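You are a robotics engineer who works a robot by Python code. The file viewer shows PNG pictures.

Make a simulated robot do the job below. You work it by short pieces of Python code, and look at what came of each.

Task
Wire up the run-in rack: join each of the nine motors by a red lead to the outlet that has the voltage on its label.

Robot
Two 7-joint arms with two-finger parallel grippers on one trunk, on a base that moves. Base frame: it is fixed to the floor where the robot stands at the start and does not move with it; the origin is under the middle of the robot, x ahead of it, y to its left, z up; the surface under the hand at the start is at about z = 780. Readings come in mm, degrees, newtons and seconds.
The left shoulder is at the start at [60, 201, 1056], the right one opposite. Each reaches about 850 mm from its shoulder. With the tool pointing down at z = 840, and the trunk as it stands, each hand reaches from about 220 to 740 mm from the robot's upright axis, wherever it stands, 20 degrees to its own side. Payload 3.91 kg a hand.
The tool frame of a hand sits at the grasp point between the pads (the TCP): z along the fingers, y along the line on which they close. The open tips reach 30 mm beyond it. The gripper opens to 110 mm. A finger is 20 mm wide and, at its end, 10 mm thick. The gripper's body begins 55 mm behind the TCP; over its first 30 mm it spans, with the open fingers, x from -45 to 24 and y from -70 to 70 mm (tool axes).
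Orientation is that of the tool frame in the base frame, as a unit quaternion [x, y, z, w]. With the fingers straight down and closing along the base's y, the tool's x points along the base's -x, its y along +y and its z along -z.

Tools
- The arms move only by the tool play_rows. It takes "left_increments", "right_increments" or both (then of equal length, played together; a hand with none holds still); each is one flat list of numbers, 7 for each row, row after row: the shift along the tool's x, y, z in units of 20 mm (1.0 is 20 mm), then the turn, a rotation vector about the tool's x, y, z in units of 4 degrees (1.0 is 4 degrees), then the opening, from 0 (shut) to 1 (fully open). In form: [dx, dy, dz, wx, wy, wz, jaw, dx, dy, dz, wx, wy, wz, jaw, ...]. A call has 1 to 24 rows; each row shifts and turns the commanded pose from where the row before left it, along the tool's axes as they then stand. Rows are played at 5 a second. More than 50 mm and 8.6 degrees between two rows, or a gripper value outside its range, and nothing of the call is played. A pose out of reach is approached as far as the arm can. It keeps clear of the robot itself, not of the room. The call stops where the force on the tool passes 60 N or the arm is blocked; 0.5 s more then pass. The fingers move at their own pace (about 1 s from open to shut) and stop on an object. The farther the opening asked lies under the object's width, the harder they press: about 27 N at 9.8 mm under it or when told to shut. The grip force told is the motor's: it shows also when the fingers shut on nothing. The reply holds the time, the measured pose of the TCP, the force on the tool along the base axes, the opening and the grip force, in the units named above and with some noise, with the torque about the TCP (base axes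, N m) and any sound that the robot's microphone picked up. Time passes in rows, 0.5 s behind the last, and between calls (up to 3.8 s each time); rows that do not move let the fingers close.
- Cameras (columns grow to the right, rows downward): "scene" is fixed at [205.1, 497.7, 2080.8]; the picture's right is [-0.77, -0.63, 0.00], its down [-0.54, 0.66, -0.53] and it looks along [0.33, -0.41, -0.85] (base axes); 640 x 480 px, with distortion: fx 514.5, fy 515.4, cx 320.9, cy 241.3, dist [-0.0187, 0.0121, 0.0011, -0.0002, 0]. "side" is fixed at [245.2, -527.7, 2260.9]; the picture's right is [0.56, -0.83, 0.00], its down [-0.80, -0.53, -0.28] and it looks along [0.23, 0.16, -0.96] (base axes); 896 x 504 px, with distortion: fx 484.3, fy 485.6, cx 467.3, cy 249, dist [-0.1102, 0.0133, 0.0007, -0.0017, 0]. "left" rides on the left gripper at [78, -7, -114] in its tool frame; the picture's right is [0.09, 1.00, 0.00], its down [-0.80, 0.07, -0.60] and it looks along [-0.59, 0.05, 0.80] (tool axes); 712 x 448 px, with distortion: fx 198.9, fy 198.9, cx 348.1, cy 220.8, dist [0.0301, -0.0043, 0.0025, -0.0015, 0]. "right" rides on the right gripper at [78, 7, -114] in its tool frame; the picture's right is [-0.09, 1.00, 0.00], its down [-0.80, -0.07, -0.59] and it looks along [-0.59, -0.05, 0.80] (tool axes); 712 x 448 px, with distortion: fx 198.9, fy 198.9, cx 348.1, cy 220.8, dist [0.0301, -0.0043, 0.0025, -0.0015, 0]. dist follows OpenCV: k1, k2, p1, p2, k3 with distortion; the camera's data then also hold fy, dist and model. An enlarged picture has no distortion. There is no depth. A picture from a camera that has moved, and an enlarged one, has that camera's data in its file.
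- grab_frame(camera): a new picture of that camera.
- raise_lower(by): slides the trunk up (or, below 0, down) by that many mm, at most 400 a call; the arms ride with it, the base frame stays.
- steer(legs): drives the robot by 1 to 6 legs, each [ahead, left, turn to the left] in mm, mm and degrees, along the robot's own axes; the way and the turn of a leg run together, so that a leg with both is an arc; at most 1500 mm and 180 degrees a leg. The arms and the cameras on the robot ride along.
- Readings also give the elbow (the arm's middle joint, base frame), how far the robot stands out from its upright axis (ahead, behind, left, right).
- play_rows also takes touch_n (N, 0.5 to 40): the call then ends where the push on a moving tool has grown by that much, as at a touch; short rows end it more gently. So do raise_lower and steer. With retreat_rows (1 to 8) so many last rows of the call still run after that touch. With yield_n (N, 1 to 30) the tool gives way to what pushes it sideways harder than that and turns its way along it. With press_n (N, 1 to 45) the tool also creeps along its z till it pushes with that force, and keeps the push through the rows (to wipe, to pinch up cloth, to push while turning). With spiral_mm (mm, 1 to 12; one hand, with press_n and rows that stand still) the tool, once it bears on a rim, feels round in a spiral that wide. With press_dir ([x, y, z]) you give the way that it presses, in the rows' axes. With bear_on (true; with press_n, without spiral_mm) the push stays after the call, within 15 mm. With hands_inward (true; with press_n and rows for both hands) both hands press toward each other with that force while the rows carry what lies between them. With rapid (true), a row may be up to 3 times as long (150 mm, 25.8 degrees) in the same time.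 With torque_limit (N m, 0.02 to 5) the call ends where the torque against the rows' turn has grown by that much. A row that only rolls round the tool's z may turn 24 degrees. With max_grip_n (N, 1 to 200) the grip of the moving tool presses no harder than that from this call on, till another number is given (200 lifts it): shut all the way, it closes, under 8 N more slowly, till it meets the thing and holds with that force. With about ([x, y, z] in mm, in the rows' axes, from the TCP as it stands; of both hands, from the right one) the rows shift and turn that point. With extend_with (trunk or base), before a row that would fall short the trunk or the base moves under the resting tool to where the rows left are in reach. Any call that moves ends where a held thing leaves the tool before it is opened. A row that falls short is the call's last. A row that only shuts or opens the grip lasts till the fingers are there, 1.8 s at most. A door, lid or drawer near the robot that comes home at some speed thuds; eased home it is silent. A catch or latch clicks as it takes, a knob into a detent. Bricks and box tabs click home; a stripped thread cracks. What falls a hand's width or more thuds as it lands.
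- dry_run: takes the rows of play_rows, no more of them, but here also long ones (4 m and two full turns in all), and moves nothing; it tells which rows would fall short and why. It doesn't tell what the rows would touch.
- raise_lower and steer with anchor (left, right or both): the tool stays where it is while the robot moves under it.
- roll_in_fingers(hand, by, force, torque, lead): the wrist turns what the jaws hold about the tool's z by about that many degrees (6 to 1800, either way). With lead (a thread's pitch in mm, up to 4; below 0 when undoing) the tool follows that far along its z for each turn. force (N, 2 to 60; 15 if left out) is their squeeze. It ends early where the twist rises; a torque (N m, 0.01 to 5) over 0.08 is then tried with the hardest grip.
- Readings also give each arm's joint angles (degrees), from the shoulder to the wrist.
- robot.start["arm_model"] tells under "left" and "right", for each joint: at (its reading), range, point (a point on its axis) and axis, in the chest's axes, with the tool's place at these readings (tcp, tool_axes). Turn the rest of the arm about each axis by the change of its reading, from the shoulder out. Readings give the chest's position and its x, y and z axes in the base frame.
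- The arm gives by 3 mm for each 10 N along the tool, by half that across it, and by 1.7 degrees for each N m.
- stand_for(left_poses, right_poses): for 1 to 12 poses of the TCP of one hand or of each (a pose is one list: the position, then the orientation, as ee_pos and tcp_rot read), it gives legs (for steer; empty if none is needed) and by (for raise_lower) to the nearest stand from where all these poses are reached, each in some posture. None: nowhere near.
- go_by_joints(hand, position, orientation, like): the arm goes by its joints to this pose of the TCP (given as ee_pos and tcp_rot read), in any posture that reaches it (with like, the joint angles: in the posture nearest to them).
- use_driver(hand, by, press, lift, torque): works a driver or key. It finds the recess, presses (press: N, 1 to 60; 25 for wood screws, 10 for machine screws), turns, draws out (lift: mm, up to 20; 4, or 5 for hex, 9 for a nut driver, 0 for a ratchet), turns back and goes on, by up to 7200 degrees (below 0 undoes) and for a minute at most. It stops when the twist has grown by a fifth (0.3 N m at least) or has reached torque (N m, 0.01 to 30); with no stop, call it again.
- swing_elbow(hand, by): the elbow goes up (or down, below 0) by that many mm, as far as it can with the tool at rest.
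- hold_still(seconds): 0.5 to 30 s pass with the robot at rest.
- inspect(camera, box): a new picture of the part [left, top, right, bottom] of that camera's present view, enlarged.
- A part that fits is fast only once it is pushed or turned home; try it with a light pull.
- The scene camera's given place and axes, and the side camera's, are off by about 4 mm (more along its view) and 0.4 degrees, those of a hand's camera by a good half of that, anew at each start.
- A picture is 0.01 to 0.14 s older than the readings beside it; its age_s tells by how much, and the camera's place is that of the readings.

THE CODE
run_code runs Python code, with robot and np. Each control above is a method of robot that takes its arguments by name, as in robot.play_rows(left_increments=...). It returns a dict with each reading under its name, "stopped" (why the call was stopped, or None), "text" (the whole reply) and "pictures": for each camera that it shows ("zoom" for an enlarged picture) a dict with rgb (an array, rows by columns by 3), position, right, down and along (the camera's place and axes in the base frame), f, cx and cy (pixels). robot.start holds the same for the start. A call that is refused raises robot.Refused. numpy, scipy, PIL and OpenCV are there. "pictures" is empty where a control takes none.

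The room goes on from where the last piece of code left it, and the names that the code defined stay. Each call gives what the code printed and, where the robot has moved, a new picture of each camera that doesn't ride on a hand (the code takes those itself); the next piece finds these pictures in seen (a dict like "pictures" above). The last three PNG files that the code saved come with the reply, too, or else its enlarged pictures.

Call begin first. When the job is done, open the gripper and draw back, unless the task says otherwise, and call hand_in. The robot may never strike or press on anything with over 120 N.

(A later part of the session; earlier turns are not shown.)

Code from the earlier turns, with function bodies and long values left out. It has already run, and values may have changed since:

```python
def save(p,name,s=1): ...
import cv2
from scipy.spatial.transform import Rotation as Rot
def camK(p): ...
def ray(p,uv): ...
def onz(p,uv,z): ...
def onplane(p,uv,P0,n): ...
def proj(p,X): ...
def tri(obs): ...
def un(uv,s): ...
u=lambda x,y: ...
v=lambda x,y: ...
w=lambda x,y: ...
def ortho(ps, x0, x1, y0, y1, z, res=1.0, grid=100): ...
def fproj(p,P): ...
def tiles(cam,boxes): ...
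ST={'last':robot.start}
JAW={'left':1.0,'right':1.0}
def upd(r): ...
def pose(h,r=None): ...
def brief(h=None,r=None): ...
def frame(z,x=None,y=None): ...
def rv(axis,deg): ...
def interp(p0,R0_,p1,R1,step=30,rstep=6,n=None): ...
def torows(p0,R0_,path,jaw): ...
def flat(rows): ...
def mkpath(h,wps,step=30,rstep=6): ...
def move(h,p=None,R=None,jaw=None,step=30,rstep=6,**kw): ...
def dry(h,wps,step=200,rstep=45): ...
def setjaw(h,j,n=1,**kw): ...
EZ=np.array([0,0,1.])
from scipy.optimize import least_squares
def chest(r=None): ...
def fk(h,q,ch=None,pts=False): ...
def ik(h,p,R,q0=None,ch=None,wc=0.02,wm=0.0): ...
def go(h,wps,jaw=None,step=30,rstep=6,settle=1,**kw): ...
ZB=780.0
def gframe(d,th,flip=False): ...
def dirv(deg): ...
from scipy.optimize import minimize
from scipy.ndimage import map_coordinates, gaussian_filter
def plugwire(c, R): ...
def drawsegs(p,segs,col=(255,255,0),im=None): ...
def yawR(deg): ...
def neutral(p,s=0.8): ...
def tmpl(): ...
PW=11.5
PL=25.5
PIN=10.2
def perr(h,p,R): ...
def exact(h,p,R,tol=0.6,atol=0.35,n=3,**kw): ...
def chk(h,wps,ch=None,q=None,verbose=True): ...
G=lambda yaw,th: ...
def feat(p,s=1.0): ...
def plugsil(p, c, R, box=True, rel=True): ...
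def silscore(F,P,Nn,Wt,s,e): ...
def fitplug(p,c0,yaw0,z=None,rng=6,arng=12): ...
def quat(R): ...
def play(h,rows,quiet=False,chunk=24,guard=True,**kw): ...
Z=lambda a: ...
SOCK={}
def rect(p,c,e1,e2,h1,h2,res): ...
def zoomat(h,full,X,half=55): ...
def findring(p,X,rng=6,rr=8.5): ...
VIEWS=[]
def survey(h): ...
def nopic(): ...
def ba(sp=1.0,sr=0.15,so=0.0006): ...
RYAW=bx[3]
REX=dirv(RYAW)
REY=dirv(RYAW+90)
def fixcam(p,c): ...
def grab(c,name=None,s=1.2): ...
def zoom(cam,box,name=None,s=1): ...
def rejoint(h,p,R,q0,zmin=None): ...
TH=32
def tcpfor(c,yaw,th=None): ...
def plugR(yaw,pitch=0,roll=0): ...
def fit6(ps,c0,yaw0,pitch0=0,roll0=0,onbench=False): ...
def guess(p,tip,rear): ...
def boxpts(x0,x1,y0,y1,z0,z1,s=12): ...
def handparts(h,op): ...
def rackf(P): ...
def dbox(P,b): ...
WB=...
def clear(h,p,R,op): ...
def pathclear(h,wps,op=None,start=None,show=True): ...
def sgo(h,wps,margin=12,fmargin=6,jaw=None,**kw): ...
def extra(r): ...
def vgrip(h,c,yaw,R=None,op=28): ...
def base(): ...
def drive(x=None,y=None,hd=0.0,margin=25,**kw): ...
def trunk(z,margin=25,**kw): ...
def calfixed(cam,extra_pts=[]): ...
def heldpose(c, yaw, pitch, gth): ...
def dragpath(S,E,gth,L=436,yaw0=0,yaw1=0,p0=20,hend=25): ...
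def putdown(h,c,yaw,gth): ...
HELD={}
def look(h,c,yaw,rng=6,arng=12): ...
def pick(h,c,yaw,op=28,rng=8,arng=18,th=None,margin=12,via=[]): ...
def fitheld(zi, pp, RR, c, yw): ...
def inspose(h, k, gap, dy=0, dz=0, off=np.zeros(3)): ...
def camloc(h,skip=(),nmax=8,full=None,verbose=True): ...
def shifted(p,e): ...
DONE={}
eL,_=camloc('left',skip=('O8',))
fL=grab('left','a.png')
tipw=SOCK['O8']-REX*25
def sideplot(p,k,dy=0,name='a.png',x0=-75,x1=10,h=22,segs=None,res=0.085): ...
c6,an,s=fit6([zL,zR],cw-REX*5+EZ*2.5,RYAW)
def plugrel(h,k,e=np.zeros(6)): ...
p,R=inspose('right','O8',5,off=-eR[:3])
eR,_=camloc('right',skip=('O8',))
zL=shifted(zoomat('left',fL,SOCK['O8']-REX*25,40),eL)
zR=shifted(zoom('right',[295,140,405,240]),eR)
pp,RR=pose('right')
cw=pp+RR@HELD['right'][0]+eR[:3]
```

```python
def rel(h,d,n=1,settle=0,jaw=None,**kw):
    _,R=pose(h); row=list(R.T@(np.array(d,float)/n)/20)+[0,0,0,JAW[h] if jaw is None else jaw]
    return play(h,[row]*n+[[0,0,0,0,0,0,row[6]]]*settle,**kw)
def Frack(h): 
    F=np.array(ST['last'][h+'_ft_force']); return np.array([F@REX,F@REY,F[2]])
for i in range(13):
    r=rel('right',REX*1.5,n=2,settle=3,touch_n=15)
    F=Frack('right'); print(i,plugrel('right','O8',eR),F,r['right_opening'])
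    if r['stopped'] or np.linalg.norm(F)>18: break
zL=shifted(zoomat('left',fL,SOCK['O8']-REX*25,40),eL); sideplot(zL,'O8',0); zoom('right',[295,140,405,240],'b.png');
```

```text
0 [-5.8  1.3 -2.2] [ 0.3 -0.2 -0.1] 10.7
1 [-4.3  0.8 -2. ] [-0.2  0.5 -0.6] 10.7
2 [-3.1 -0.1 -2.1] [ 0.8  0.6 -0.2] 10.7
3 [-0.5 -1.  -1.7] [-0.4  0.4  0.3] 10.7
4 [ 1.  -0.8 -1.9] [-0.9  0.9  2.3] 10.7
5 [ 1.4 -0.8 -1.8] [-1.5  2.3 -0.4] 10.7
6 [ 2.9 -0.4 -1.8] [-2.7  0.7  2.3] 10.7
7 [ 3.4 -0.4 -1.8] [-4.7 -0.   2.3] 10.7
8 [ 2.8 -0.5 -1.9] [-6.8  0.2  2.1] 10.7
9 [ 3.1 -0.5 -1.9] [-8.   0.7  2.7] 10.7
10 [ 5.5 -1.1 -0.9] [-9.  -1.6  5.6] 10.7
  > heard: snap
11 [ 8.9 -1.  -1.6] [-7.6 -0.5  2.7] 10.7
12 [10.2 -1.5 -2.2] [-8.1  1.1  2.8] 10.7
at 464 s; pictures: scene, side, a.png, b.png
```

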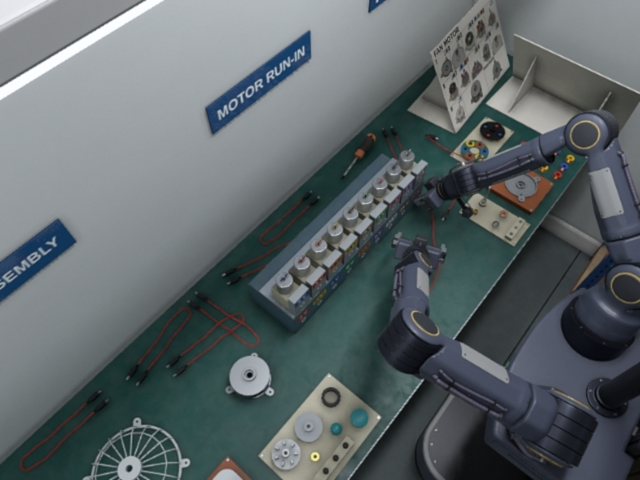

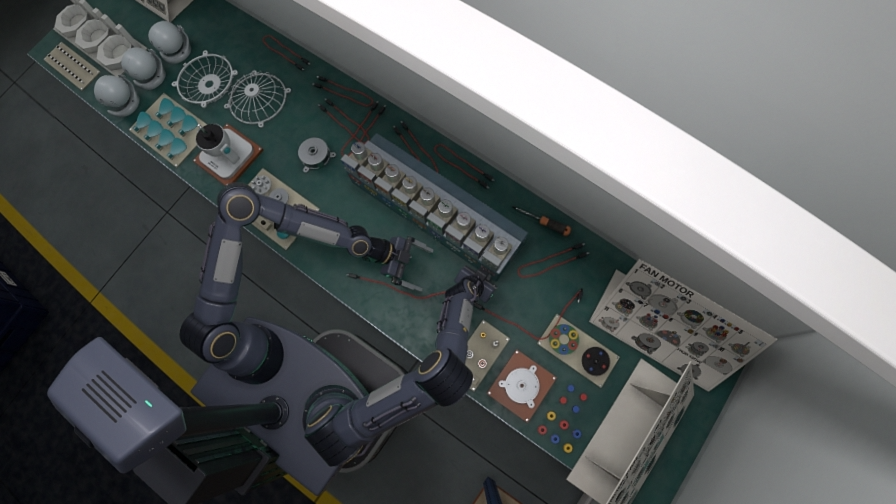

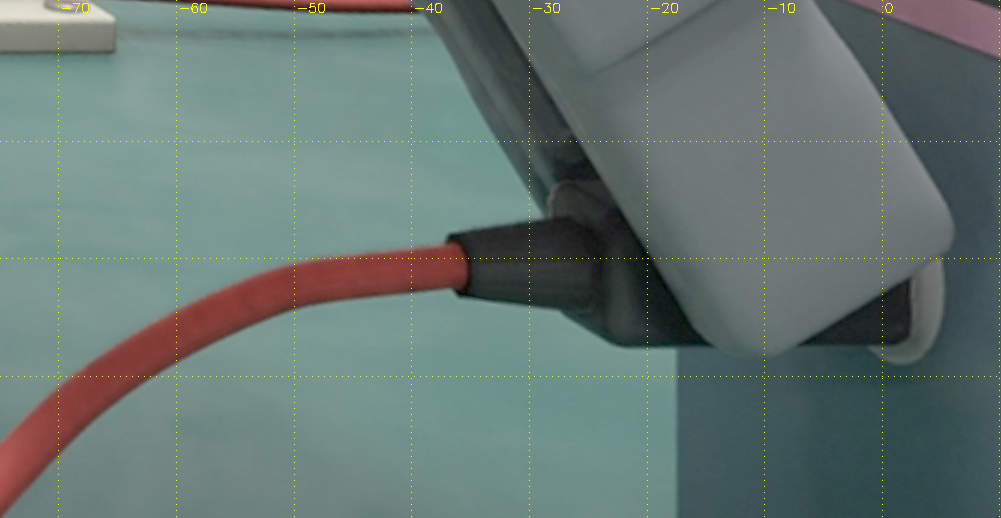

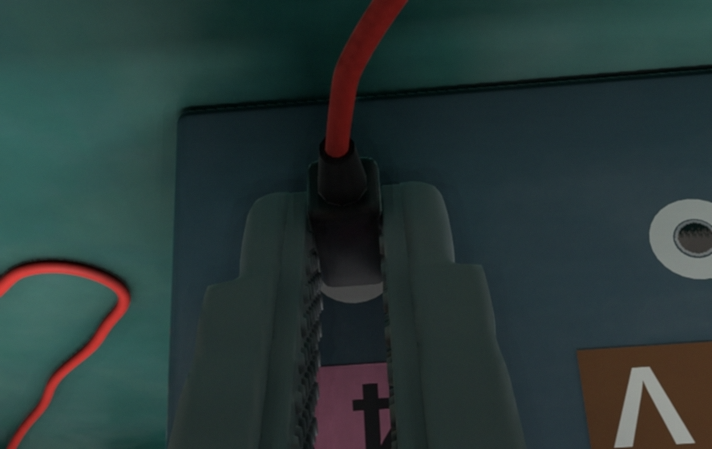

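```python
for i in range(2):
    r=rel('right',REX*1.5,n=2,settle=3,touch_n=15); print('push',plugrel('right','O8',eR),Frack('right'))
for i in range(12):
    r=rel('right',-REX*1.0,n=1,settle=3); F=Frack('right'); print('back',plugrel('right','O8',eR),F)
    if F[0]>1.5: break
zL=shifted(zoomat('left',fL,SOCK['O8']-REX*25,40),eL); im1=sideplot(zL,'O8',0,name=None,h=12)
rel('right',REX*1.0,settle=1)
setjaw('right',24/110); brief('right')
p,R=pose('right'); rel('right',-R[:,2]*45,n=6,touch_n=6)
zL=shifted(zoomat('left',fL,SOCK['O8']-REX*25,40),eL); im2=sideplot(zL,'O8',0,name=None,h=12); save(np.r_[im1,im2],'a.png')
DONE['O8']='lead9'
```

```text
push [10.3 -1.5 -2.3] [-10.7   1.4   4.2]
push [10.4 -1.5 -2.3] [-14.6   0.4   5.4]
back [10.3 -1.5 -2.3] [-12.5   0.1   3.8]
back [10.4 -1.4 -2.2] [-9.6 -0.4  3.8]
back [10.4 -1.5 -2.2] [-9.1  0.1  5.6]
back [10.3 -1.5 -2.3] [-5.6  0.8  3.3]
back [10.4 -1.5 -2.2] [-4.5 -1.3  3.9]
back [10.3 -1.7 -2.2] [-3.1 -0.1  2.5]
back [10.3 -1.4 -2.2] [1.7 0.7 2.1]
right t=474 p [ 543.8 -393.4  844.1] z [ 0.532 -0.015 -0.847] x [-0.846  0.016 -0.532] F [-0.3 -0.3  0.2] open 23.9 grip 0.0 q [ 15  51  10  92 -92  18  69] stop: None
at 476 s; pictures: scene, side, a.png
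```

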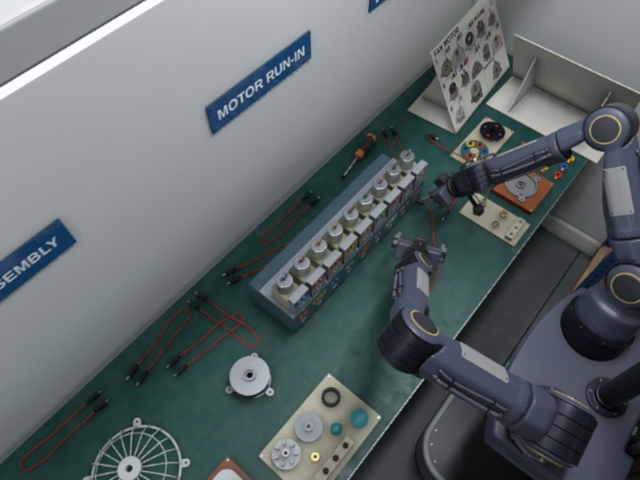

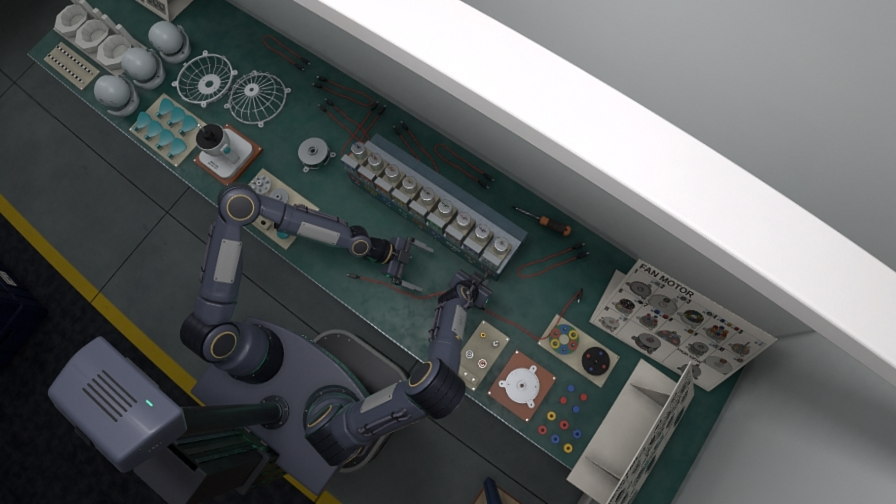

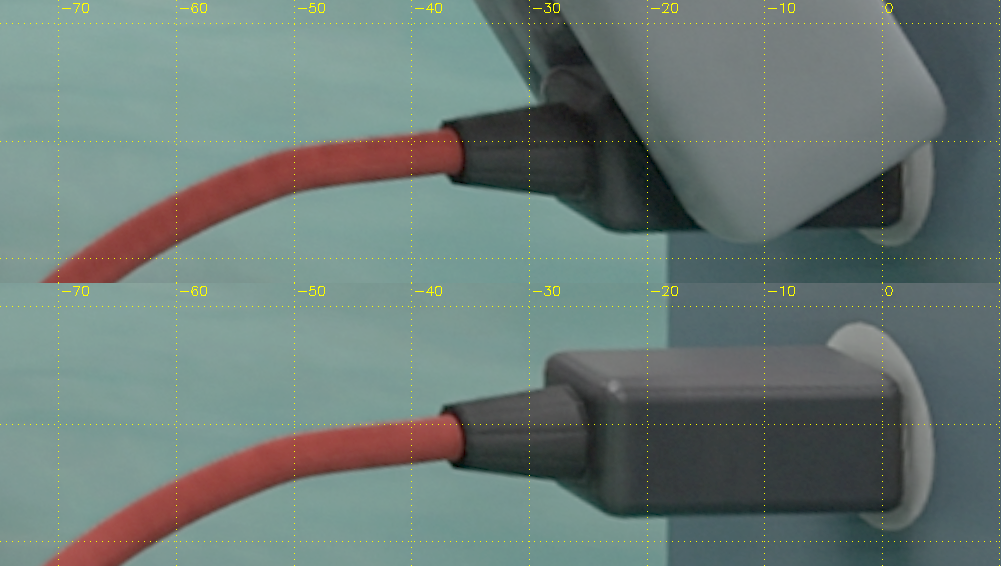

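```python
# camera-in-tool transforms, averaged over the survey views
CT={}
for h in ('left','right'):
    ps_=[];Rs__=[]
    for hh,p,R,full in VIEWS:
        if hh==h:
            K,d,Rc,Cc=camK(fixcam(full,h)); ps_.append(R.T@(Cc-p)); Rs__.append(R.T@Rc.T)
    CT[h]=(np.mean(ps_,0),Rot.from_matrix(np.array(Rs__)).mean().as_matrix()); print(h,CT[h][0],np.std(ps_,0))
def toolof(h,pic):
    K,d,Rc,Cc=camK(pic); R=Rc.T@CT[h][1].T; return Cc-R@CT[h][0],R
tp,tR=toolof('right',shifted(zR,np.zeros(6)))
def fitheld2(h,zi,th,hgt):
    # plug between the pads; its centre lies hgt below the TCP (in the grip's upright); place along its axis is fitted
    tp,tR=toolof(h,zi); Rg=G(0,th); F=feat(zi); Rp=tR@Rg.T
    def cen(x): return tp+Rp@np.array([15.0+x[0],x[1],-hgt])
    def sc(x,e): return -silscore(F,*plugsil(zi,cen(x),Rp),e)
    gs=[(a,b) for a in np.arange(-8,8.1,0.5) for b in (-1,-.5,0,.5,1)]; x=np.array(gs[int(np.argmin([sc(g,0.6) for g in gs]))])
    o=minimize(sc,x,args=(0.4,),method='Nelder-Mead',options=dict(initial_simplex=np.r_[[x],x+np.eye(2)*.4],xatol=.03))
    c=cen(o.x); return tR.T@(c-tp),Rg.T,-o.fun,o.x,drawsegs(zi,plugwire(c,Rp))
# true place of the last plug, from the side view (tip at -5.8, level with the hole)
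ctrue=SOCK['O8']-REX*(5.8+PL/2+PIN)+EZ*(-0.3); d_=(tR@G(0,32).T).T@(ctrue-tp); print('true (along,side,up)',d_)
for hg in (24.5,25.5,26.5): print(hg,fitheld2('right',zR,32,hg)[2:4])
sgo('left',[([430,-100,980],G(-50,35)),([420,100,1100],G(-10,10)),([400,250,1200],G(10,5))],chunk=12); brief('left')
sgo('right',[([490,-400,960],G(0,20)),([400,-480,1100],G(0,5))]); brief('right')
def benchmap(x0=230,x1=720,y0=-720,y1=200,cam='side',name='a.png',res=0.75):
    f=grab(cam); cs=fproj(f,np.array([[x,y,786] for x in (x0,x1) for y in (y0,y1)])); H,W=f['rgb'].shape[:2]
    lo=np.clip(cs.min(0)-3,0,[W,H]); hi=np.clip(cs.max(0)+3,0,[W,H])
    z=zoom(cam,[lo[0],lo[1],hi[0],hi[1]]); im=ortho(z,x0,x1,y0,y1,785,res)
    if name: save(im,name)
    return im
benchmap();
```

```text
left [  78.3   -4.9 -117.3] [0.9 1.2 0.7]
right [  76.7    6.2 -112.1] [0.8 1.1 0.5]
true (along,side,up) [ 13.6   0.  -26.2]
24.5 (np.float64(0.5823428511980453), array([-3.3,  0.1]))
25.5 (np.float64(0.583171712123805), array([-1.1, -0. ]))
26.5 (np.float64(0.5788612669373874), array([ 0.6, -0.1]))
left t=482 p [ 395.9  249.2 1196.9] z [ 0.091  0.014 -0.996] x [-0.98  -0.177 -0.092] F [ 0.  -0.1  1. ] open 110.0 grip 0.0 q [-10  14 -26  70 -13  87  -5] stop: None
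right t=493 p [ 401.9 -477.3 1100.8] z [ 0.086 -0.006 -0.996] x [-0.996 -0.    -0.086] F [ 0.4 -0.1  0.1] open 23.9 grip 0.1 q [ 35  19  37  86 -32  75   6] stop: None
at 493 s; pictures: scene, side, a.png
```

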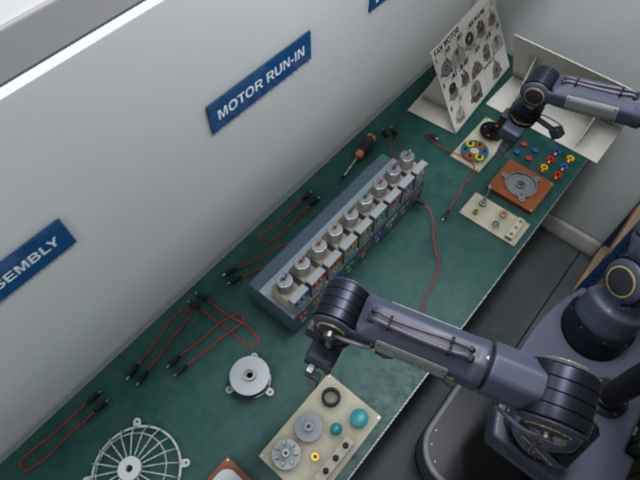

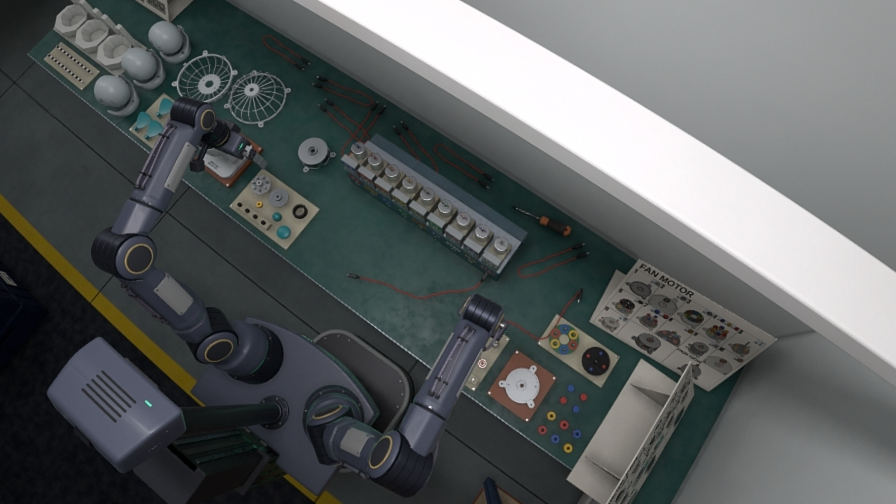

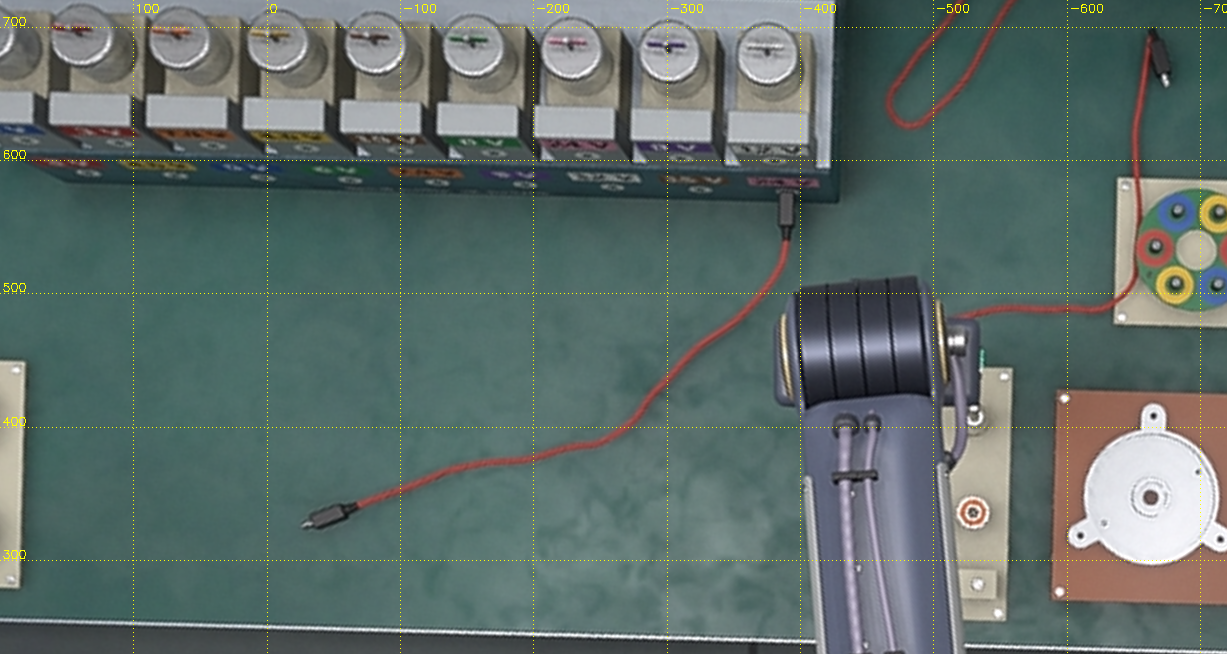

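```python
def cpose(h): return toolof(h,grab(h))
def relpose(h,cur,tgt,step=3,rstep=2,settle=2,**kw):
    path=interp(cur[0],cur[1],np.array(tgt[0],float),tgt[1],step,rstep); path+=[path[-1]]*settle
    return play(h,torows(cur[0],cur[1],path,JAW[h]),**kw)
def cexact(h,p,R,tol=0.8,n=2,**kw):
    for i in range(n+1):
        cur=cpose(h); e=np.linalg.norm(cur[0]-p); a=np.degrees(Rot.from_matrix(cur[1].T@R).magnitude())
        if (e<tol and a<0.5) or i==n: return cur
        r=relpose(h,cur,(p,R),**kw)
        if r['stopped']: raise RuntimeError('stopped')
HG={'right':25.2,'left':25.2}
def pick(h,c,yaw,op=28,rng=8,arng=18,th=None,margin=12,via=[],side=0):
    th=TH if th is None else th
    c=np.array([c[0],c[1],ZB+PW/2])
    sgo(h,via+[tcpfor(c+[0,0,40],yaw,th)],jaw=op/110,settle=3,margin=margin,chunk=12)
    zg,c,yw,s=look(h,c,yaw,rng,arng); print('plug',c,'%.1f %.2f'%(yw,s))
    im=drawsegs(zg,plugwire(c,yawR(yw)))
    if s<0.52: save(im,'a.png'); raise RuntimeError('poor fit')
    sgo(h,[tcpfor(c+[0,0,18],yw,th)],settle=3,step=10,rstep=3,margin=margin)
    zg2,c2,yw2,s2=look(h,c,yw,2,0); print('again',c2,'%.1f %.2f'%(yw2,s2))
    if s2>0.52: c,yw,im=c2,yw2,drawsegs(zg2,plugwire(c2,yawR(yw2)))
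    p,R=tcpfor(c-dirv(yw)*1.5+dirv(yw+90)*side,yw,th)
    L=pathclear(h,[(p,R)],op,show=False); assert all(d>margin-4 for d,nm,k,i in L if not(nm=='finger' and k=='bench')),L[:3]
    cur=cexact(h,p+[0,0,14],R,tol=0.9,touch_n=5)
    r=relpose(h,cur,(p+[0,0,3],R),step=3,settle=0,touch_n=3)
    if not r['stopped']: r=rel(h,[0,0,-7],n=10,touch_n=2.5)
    upd(robot.hold_still(seconds=0.5)); z1_=cpose(h)[0][2]; print('touch' if r['stopped'] else 'no touch','tcp z %.1f'%z1_,Frack(h))
    if z1_>p[2]+2.0: save(im,'a.png'); grab(h,'b.png'); raise RuntimeError('early touch')
    setjaw(h,0.0); z2_=cpose(h)[0][2]; op_=ST['last'][h+'_opening']
    rel(h,[0,0,20],n=4,settle=1); brief(h)
    hgt=HG[h]
    ct,Rt,s,x,im2=fitheld2(h,zoom(h,[295,140,405,240]),th,hgt-0.8)
    ct=ct+G(0,th).T@np.array([0,0,-0.8]); HELD[h]=(ct,Rt); print('z at grip %.1f'%z2_,'held',ct,'fit %.2f'%s,x)
    save(np.concatenate([im[:,130:580],im2[:,130:580]],1),'a.png')
    if not 9.8<op_<11.8: raise RuntimeError('opening %.1f'%op_)
    return c,yw
drive(x=0,y=-200)
c,yw=pick('right',(475,-425),95,via=[([450,-470,1000],G(50,10)),([475,-450,920],G(95,25))])
```

```text
base [-0.0, -201.4, -0.0] 
plug [ 473.7 -422.5  785.8] 95.3 0.64
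again [ 472.3 -423.9  785.8] 95.9 0.66
Traceback (most recent call last):
  File "code60", line 38, in <module>
    c,yw=pick('right',(475,-425),95,via=[([450,-470,1000],G(50,10)),([475,-450,920],G(95,25))])
         ~~~~^^^^^^^^^^^^^^^^^^^^^^^^^^^^^^^^^^^^^^^^^^^^^^^^^^^^^^^^^^^^^^^^^^^^^^^^^^^^^^^^^^
  File "code60", line 23, in pick
    L=pathclear(h,[(p,R)],op,show=False); assert all(d>margin-4 for d,nm,k,i in L if not(nm=='finger' and k=='bench')),L[:3]
                                                 ~~~^^^^^^^^^^^^^^^^^^^^^^^^^^^^^^^^^^^^^^^^^^^^^^^^^^^^^^^^^^^^^^^^^^
AssertionError: [(np.float64(-0.7312516130106133), 'finger', 'bearing plate', 0), (np.float64(0.9508073576680545), 'finger', 'bench', 0), (np.float64(5.80945007171938), 'body', 'shaft', 0)]
at 510 s; pictures: scene, side, 693_zoom.png, 697_zoom.png
```

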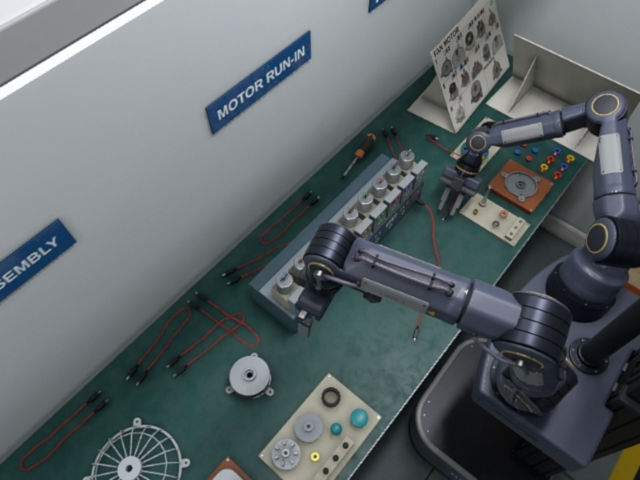

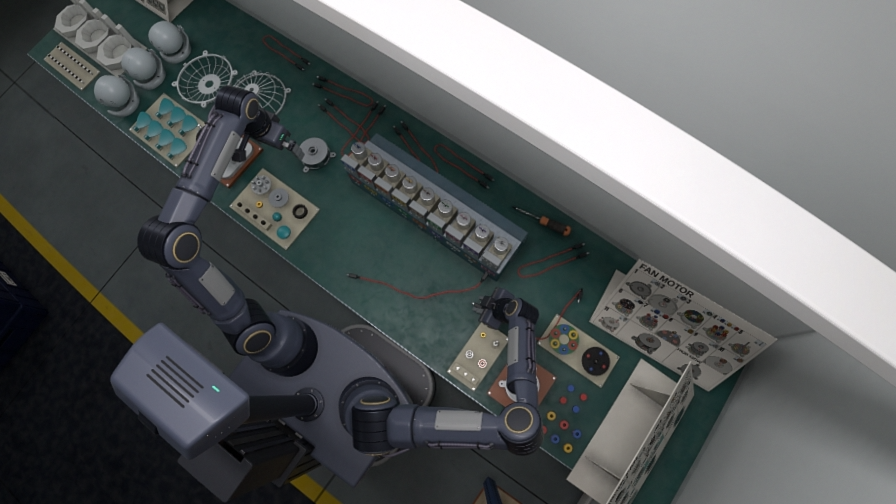

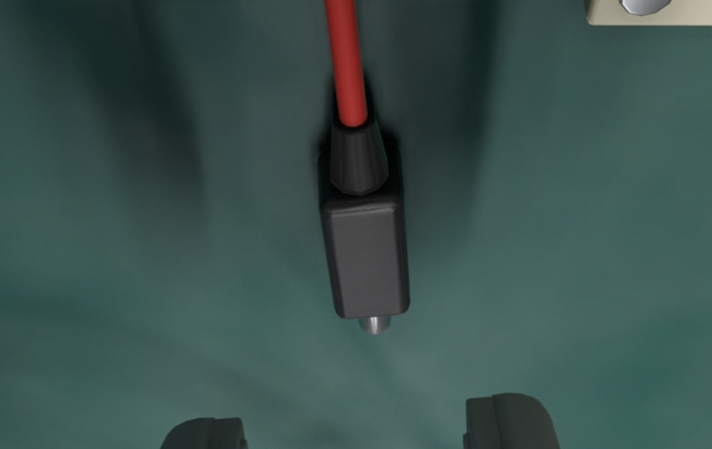

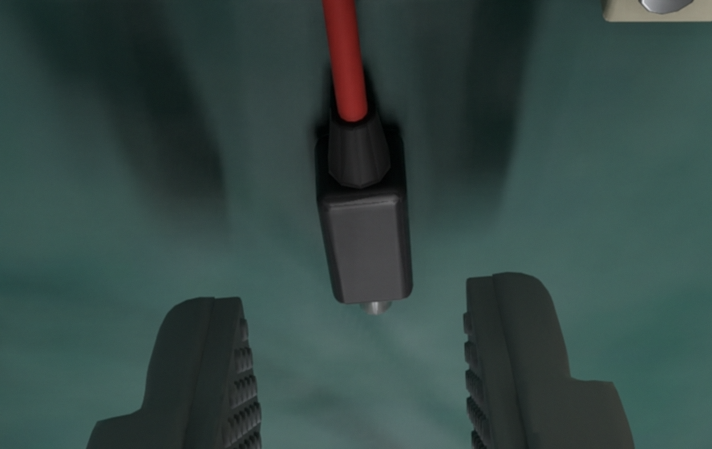

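```python
WB['bearing plate']=(250,446,-562,-455,780,788); WB['bearing parts']=(255,420,-552,-468,780,808); WB['shaft']=(401,411,-539,-529,780,870)
c,yw=pick('right',(473,-423.5),95.5,rng=2,arng=0,margin=10)
```

```text
plug [ 473.5 -425.   785.8] 95.8 0.65
again [ 472.7 -423.7  785.8] 96.1 0.65
  > stopped in row 8 (right hand): the force on the tool changed by as much as was asked; the commanded pose now lies on the row's line, as far along as the tool got
touch tcp z 810.7 [ 0.2  0.4 -0.5]
right t=519 p [ 474.3 -440.7  830.1] z [-0.058  0.528 -0.847] x [ 0.088 -0.843 -0.531] F [-0.1  0.  -0.1] open 11.0 grip 26.9 q [ 52  61  48  91 -39  55 -88] stop: None
z at grip 811.5 held [-1.3 -0.1 30.5] fit 0.57 [ 2.3 -0.1]
at 519 s; pictures: scene, side, a.png
```

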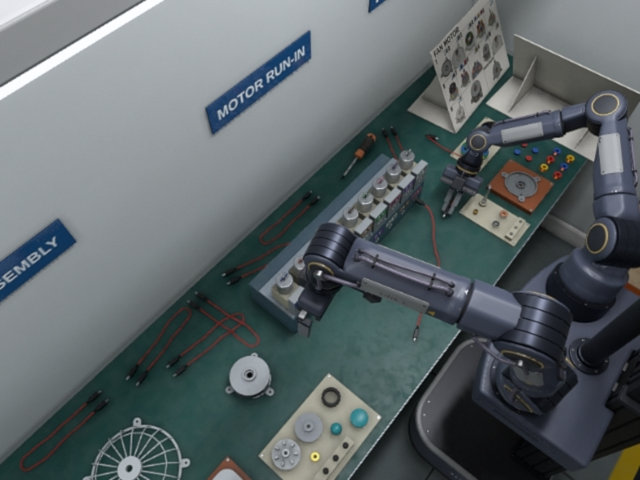

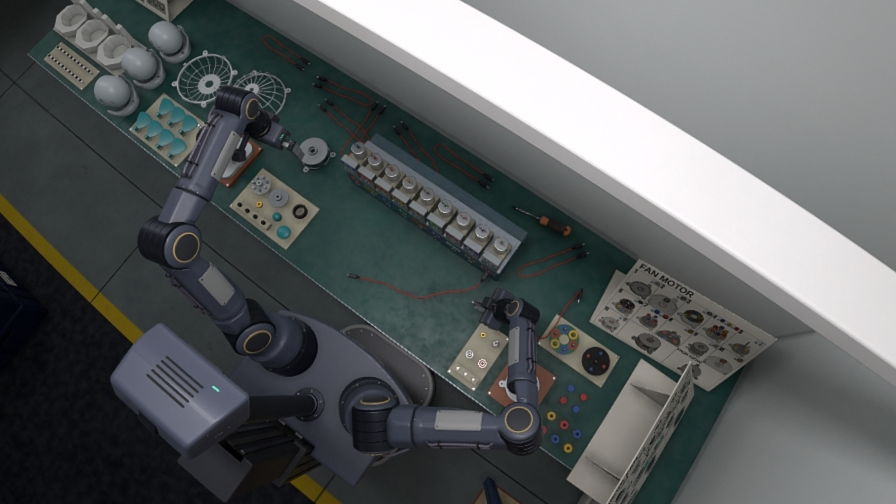

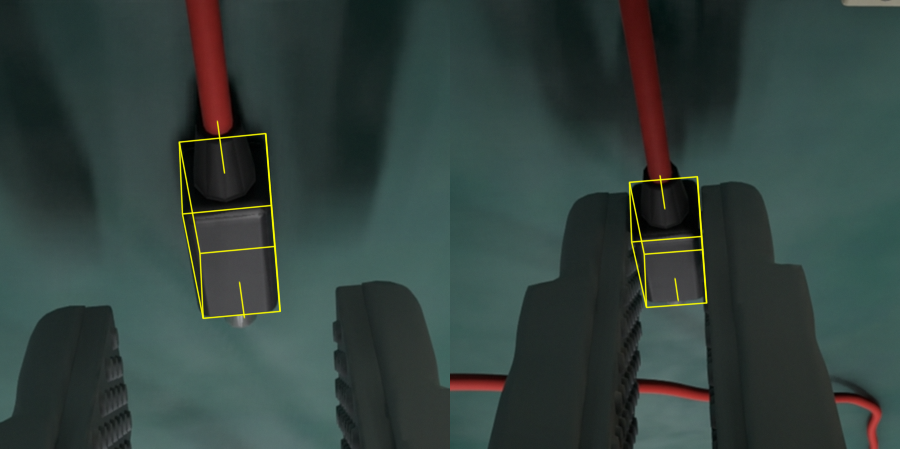

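```python
HP=lambda x,y,z,yaw,pitch,g=32: heldpose([x,y,z],yaw,pitch,g)
z0_=zoom('side',[530,290,640,390])
wps=[HP(478,-440,880,90,0),HP(485,-500,950,65,0),HP(520,-570,1060,25,5),HP(600,-620,1180,0,15),HP(670,-645,1270,0,25),HP(660,-635,1330,0,25)]
chk('right',wps); sgo('right',wps,step=14,rstep=4,chunk=12); brief('right')
sgo('right',[HP(540,-560,1330,0,15),HP(520,-500,1320,0,15)],step=16,chunk=12)
sgo('left',[([450,260,1230],G(20,5))])
drive(x=-70,y=-130); brief()
z1_=zoom('side',[530,290,640,390]); save(np.concatenate([z0_['rgb'][:,150:750],z1_['rgb'][:,150:750]],1),'a.png')
```

```text
margin 42 at 13/14 [ 33.  25.  43.  44. -30.  57. -12.] end [ 33.  25.  43.  44. -30.  57. -12.]
right t=546 p [ 637.1 -634.  1348.7] z [ 0.838 -0.001 -0.545] x [-0.545  0.002 -0.838] F [ 1.1 -0.5  0. ] open 11.0 grip 27.3 q [ 33  25  43  44 -30  57 -11] stop: None
base [-67.4, -132.0, -0.2] 
left t=554 p [ 381.6  329.6 1230.1] z [ 0.081  0.026 -0.996] x [-0.935 -0.344 -0.085] F [ 0.   0.3 -1.3] open 110.0 grip 0.0 q [ -2  17 -29  57  -9  95  -8] stop: None
right t=554 p [ 429.1 -428.9 1340.1] z [ 0.735  0.006 -0.678] x [-0.678 -0.008 -0.735] F [-0.4  0.   0.6] open 11.0 grip 26.9 q [ 38  -3  44  79 -19  58   0] stop: None
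at 554 s; pictures: scene, side, a.png
```

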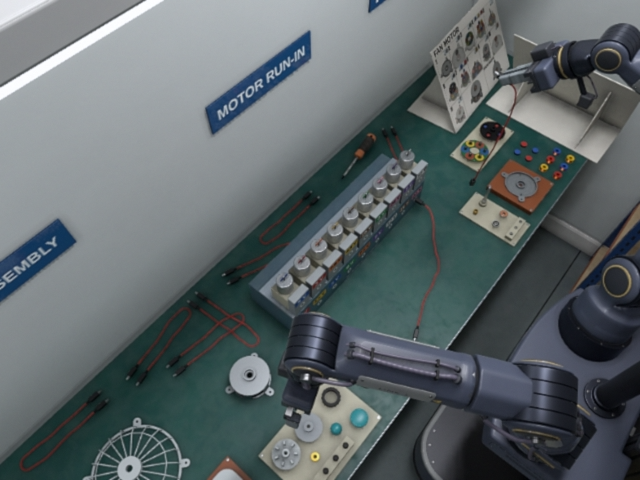

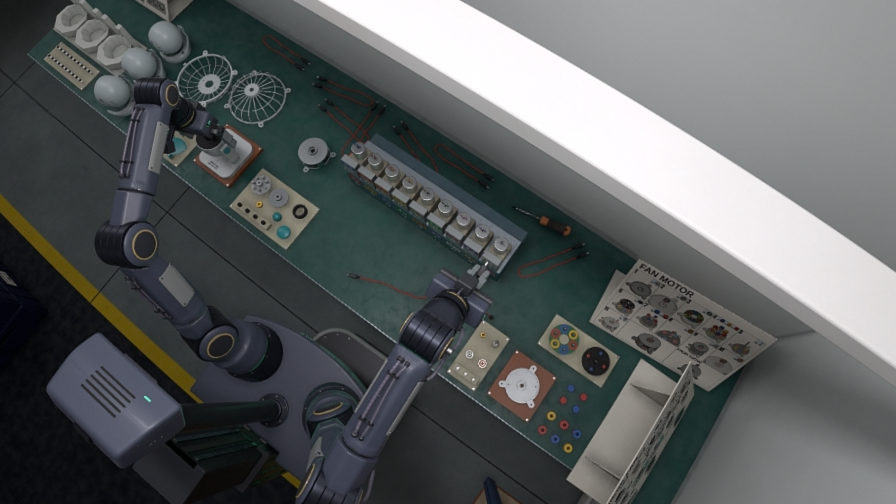

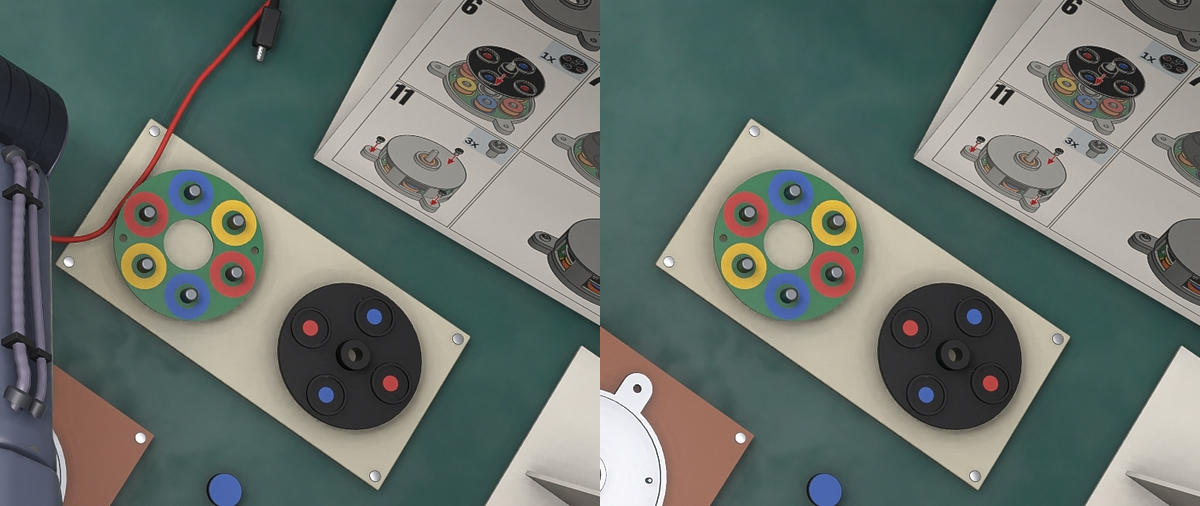

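```python
def dragpath(S,E,gth,L=436,yaw0=0,yaw1=0,p0=15,hend=45):
    S=np.array(S[:2],float);E=np.array(E[:2],float)
    prof=[(0,L+17),(80,L-3),(160,L-24),(210,L-47),(280,L-89),(350,L-181),(410,L-276),(455,85),(475,hend)]
    w=[]
    for s,h in prof:
        t=s/475; xy=S+(E-S)*t; w.append(heldpose([xy[0],xy[1],ZB+max(h,hend)],yaw0+(yaw1-yaw0)*t,p0*min(1,max(0,(h-hend)/300)),gth))
    return w
sgo('right',[HP(510,-400,1295,0,10),HP(490,-150,1285,0,10),HP(400,125,1270,0,15)],step=16,chunk=8,settle=8); brief('right')
za_=zoom('side',[270,190,380,280],'a.png'); zb_=zoom('scene',[300,290,440,400],'b.png')
```

```text
right t=572 p [ 379.8  125.  1292.5] z [ 0.732 -0.003 -0.682] x [-0.682  0.001 -0.732] F [0.3 0.3 0.2] open 11.0 grip 26.9 q [-58  60  36  33 -81  94  64] stop: None
at 572 s; pictures: scene, side, a.png, b.png
```

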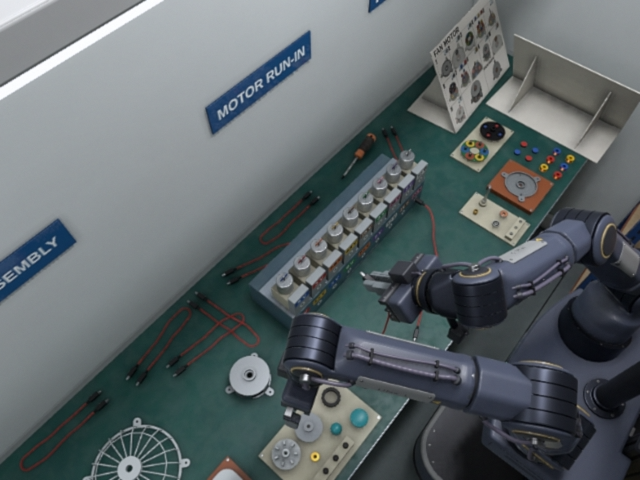

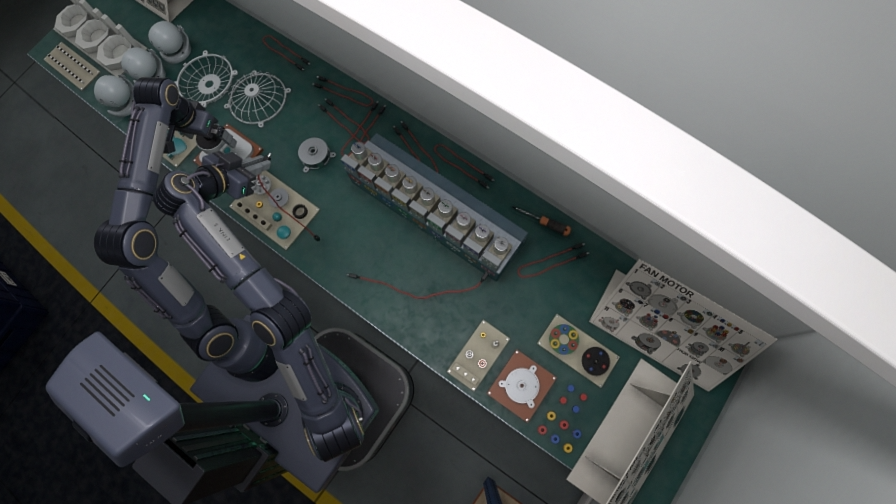

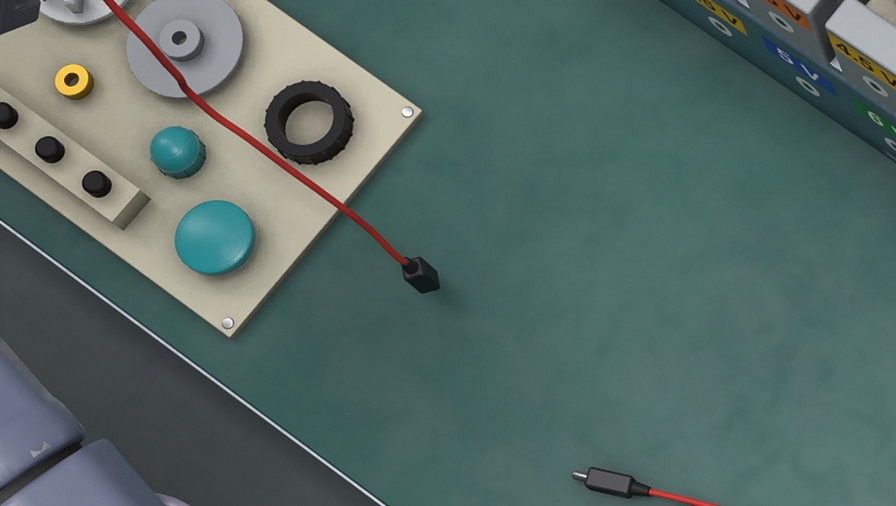

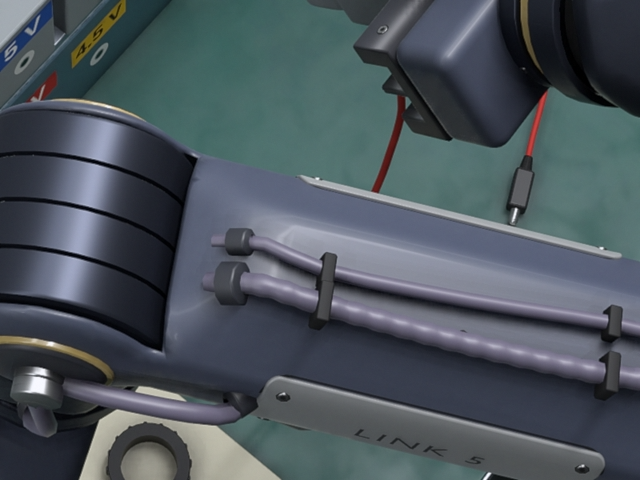

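```python
C_,v_=ray(za_,(422,276)); fl=grab('left')
zs_=np.arange(800,900,2.); Ps=np.array([C_+v_*(z-C_[2])/v_[2] for z in zs_]); uv=fproj(fl,Ps); print(uv[0],uv[-1])
g=gaussian_filter(fl['rgb'].astype(float).mean(2),1); val=map_coordinates(g,[uv[:,1],uv[:,0]],order=1,cval=255); i=val.argmin(); print(Ps[i],val.min(),np.median(val))
L_=1270-(Ps[i][2]-22) if val.min()<0.6*np.median(val) else 436; print('L',L_)
assert 415<L_<465
wps=dragpath((410,135),(505,-330),32,L=L_); chk('right',wps)
sgo('right',wps,step=14,chunk=12); brief('right'); benchmap(y0=-500);
```

```text
[250.   29.8] [194.7   1. ]
[362.1  79.6 870. ] 63.78647970800979 104.98071319487973
L 436
margin 26 at 0/15 [-56.  61.  32.  38. -77.  89.  69.] end [   8.   48.    7.  106. -113.   21.   97.]
right t=588 p [ 490.7 -329.7  850.6] z [ 0.529  0.007 -0.849] x [-0.849 -0.002 -0.529] F [ 0.6 -0.1  0. ] open 11.0 grip 26.5 q [  19   50   22  106 -112   29   90] stop: None
at 588 s; pictures: scene, side, a.png
```

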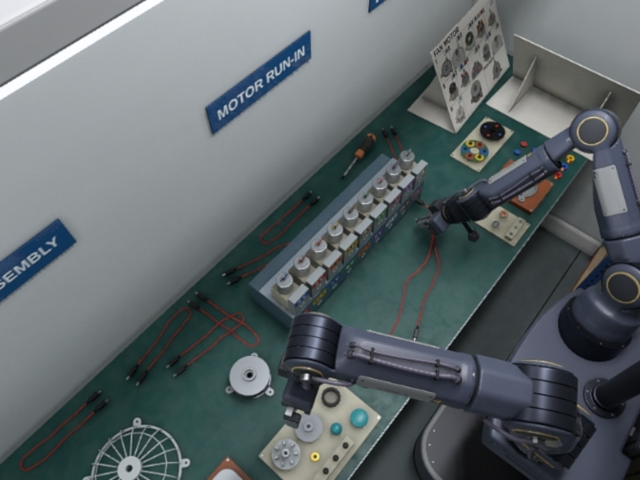

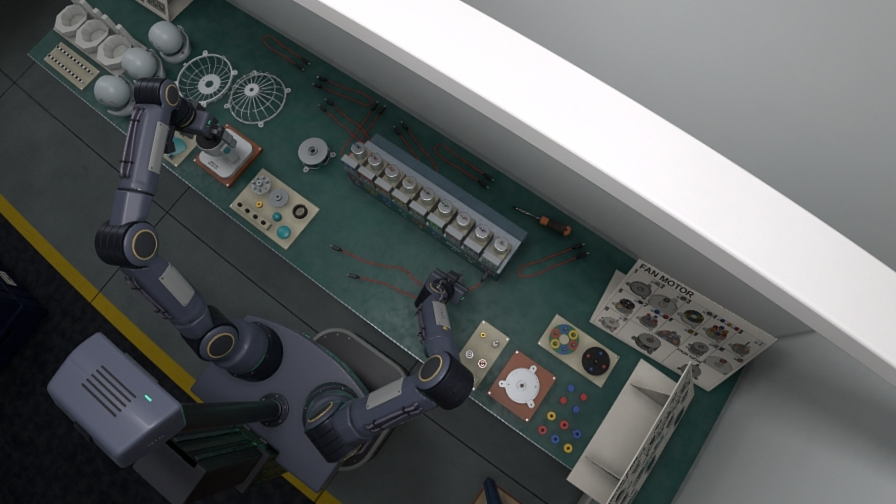

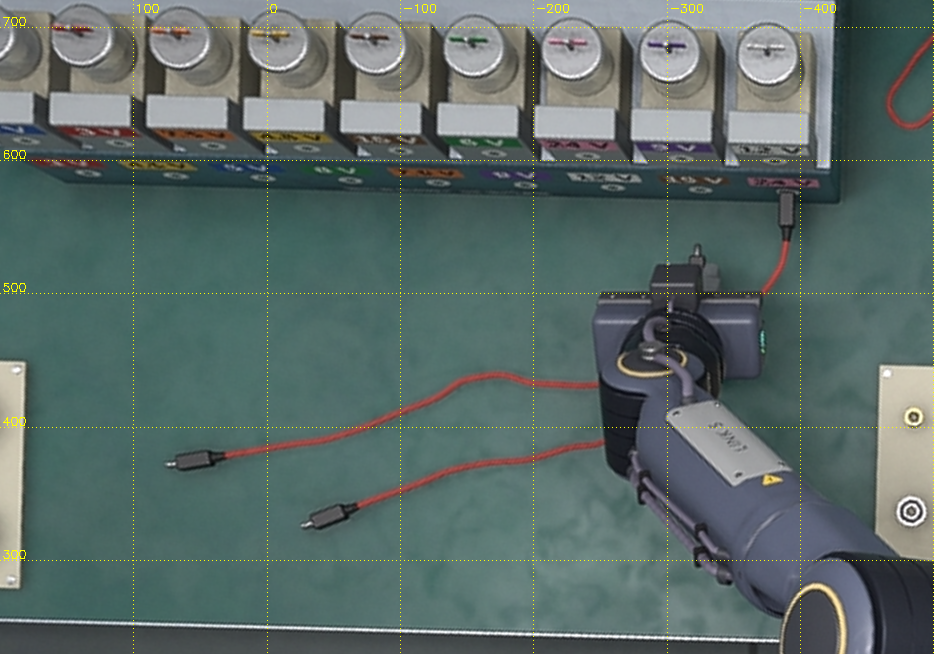

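```python
def tiprel(h,k,verbose=False):
    full=grab(h); e,n=camloc(h,skip=(k,),nmax=6,full=full,verbose=verbose); tp,tR=toolof(h,shifted(full,e)); ct,Rt=HELD[h]
    tip=tp+tR@(ct+Rt[:,0]*(PL/2+PIN))-SOCK[k]; ax=tR@Rt[:,0]
    return np.array([tip@REX,tip@REY,tip[2]]),np.degrees([np.arcsin(ax@REY),np.arcsin(ax[2])]),(tp,tR),e,n
def align(h,k,gap=4,n=4,dz=0,dy=0):
    for i in range(n):
        t,a,cur,e,nn=tiprel(h,k); print('  tip',t,'ang',a,'rings',nn)
        if abs(t[0]+gap)<1.5 and abs(t[1]-dy)<0.6 and abs(t[2]-dz)<0.7 and np.abs(a).max()<0.8: break
        if i==n-1: break
        r=relpose(h,cur,inspose(h,k,gap,dy,dz),step=3,settle=3,touch_n=5)
        if r['stopped']: raise RuntimeError('stopped while aligning')
    return t,e
def push(h,k,t,e,fmax=13.5):
    snap=False; log=[]
    x0=t[0]-(plugrel(h,k)[0])
    def depth():
        tp,tR=toolof(h,shifted(grab(h),e)); ct,Rt=HELD[h]; return (tp+tR@(ct+Rt[:,0]*(PL/2+PIN))-SOCK[k])@REX
    r=rel(h,REX*(-t[0]+1),n=4,settle=2,touch_n=6)
    for i in range(16):
        F=Frack(h); d=depth(); log.append('%.1f:%.0f,%.0f,%.0f'%(d,*F))
        if -F[0]>fmax or (d<2.0 and -F[0]>9) or np.hypot(F[1],F[2])>14: break
        r=rel(h,REX*1.6,n=2,settle=2,touch_n=15,quiet=True)
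        if 'snap' in r['text']: snap=True; log.append('SNAP')
        elif extra(r): log.append(extra(r)[:60])
    print('  push',' '.join(log)); return snap,d
def release(h,k,back=45,op=24):
    for i in range(8):
        F=Frack(h)
        if F[0]>1.6: break
        d=-REX*np.clip((-F[0]+2.6)/3.0,0.7,3.0)+(REY*F[1]+EZ*F[2])*0.15
        rel(h,d,n=1,settle=3)
    print('  pull test',Frack(h)); rel(h,REX*0.8,settle=1)
    setjaw(h,op/110); p,R=pose(h)
    r=rel(h,-R[:,2]*back,n=6,touch_n=6,settle=2); DONE[k]=True
def seated(h,k,name='a.png'):
    full=grab(h); e,n=camloc(h,nmax=6,full=full,verbose=False); c0=SOCK[k]-REX*(PL/2)
    z=shifted(zoomat(h,full,c0,50),e); F=feat(z); R=yawR(RYAW)
    ds=np.arange(-2,11,0.25); sc=[silscore(F,*plugsil(z,c0-REX*d,R),0.5) for d in ds]; d=ds[int(np.argmax(sc))]
    print('  %s stands out by %.2f mm (fit %.2f)'%(k,d,max(sc)))
    im=drawsegs(z,plugwire(c0,R)); im=(255*(im/255.)**0.7).astype(np.uint8)
    if name: save(im[::-1,::-1],name)
    return d
def insert(h,k,via=[],**kw):
    sgo(h,via+[inspose(h,k,25),inspose(h,k,9)],step=14,settle=3,chunk=12)
    t,e=align(h,k,**kw); snap,d=push(h,k,t,e)
    if not snap:
        zoom(h,[295,140,405,240],'a.png'); raise RuntimeError('no snap, depth %.1f'%d)
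    release(h,k); seated(h,k)
insert('right','O7')
```

```text
tip [-7.6  0.7  0.6] ang [-0.1 -0.1] rings 5
  tip [-4.4 -0.2  0. ] ang [-0.1  0.2] rings 5
  push -0.7:-0,-1,-0 2.0:-1,2,-0 1.7:-3,1,-1 2.7:-5,1,-0 4.0:-6,1,-0 5.4:-8,-0,1 6.9:-8,-0,-0 8.7:-9,-0,0 SNAP 9.1:-8,-0,-0 9.2:-13,-0,-2 9.2:-15,1,2
  pull test [ 3.6  0.5 -2.7]
  O7 stands out by -1.75 mm (fit 0.53)
at 610 s; pictures: scene, side, a.png
```

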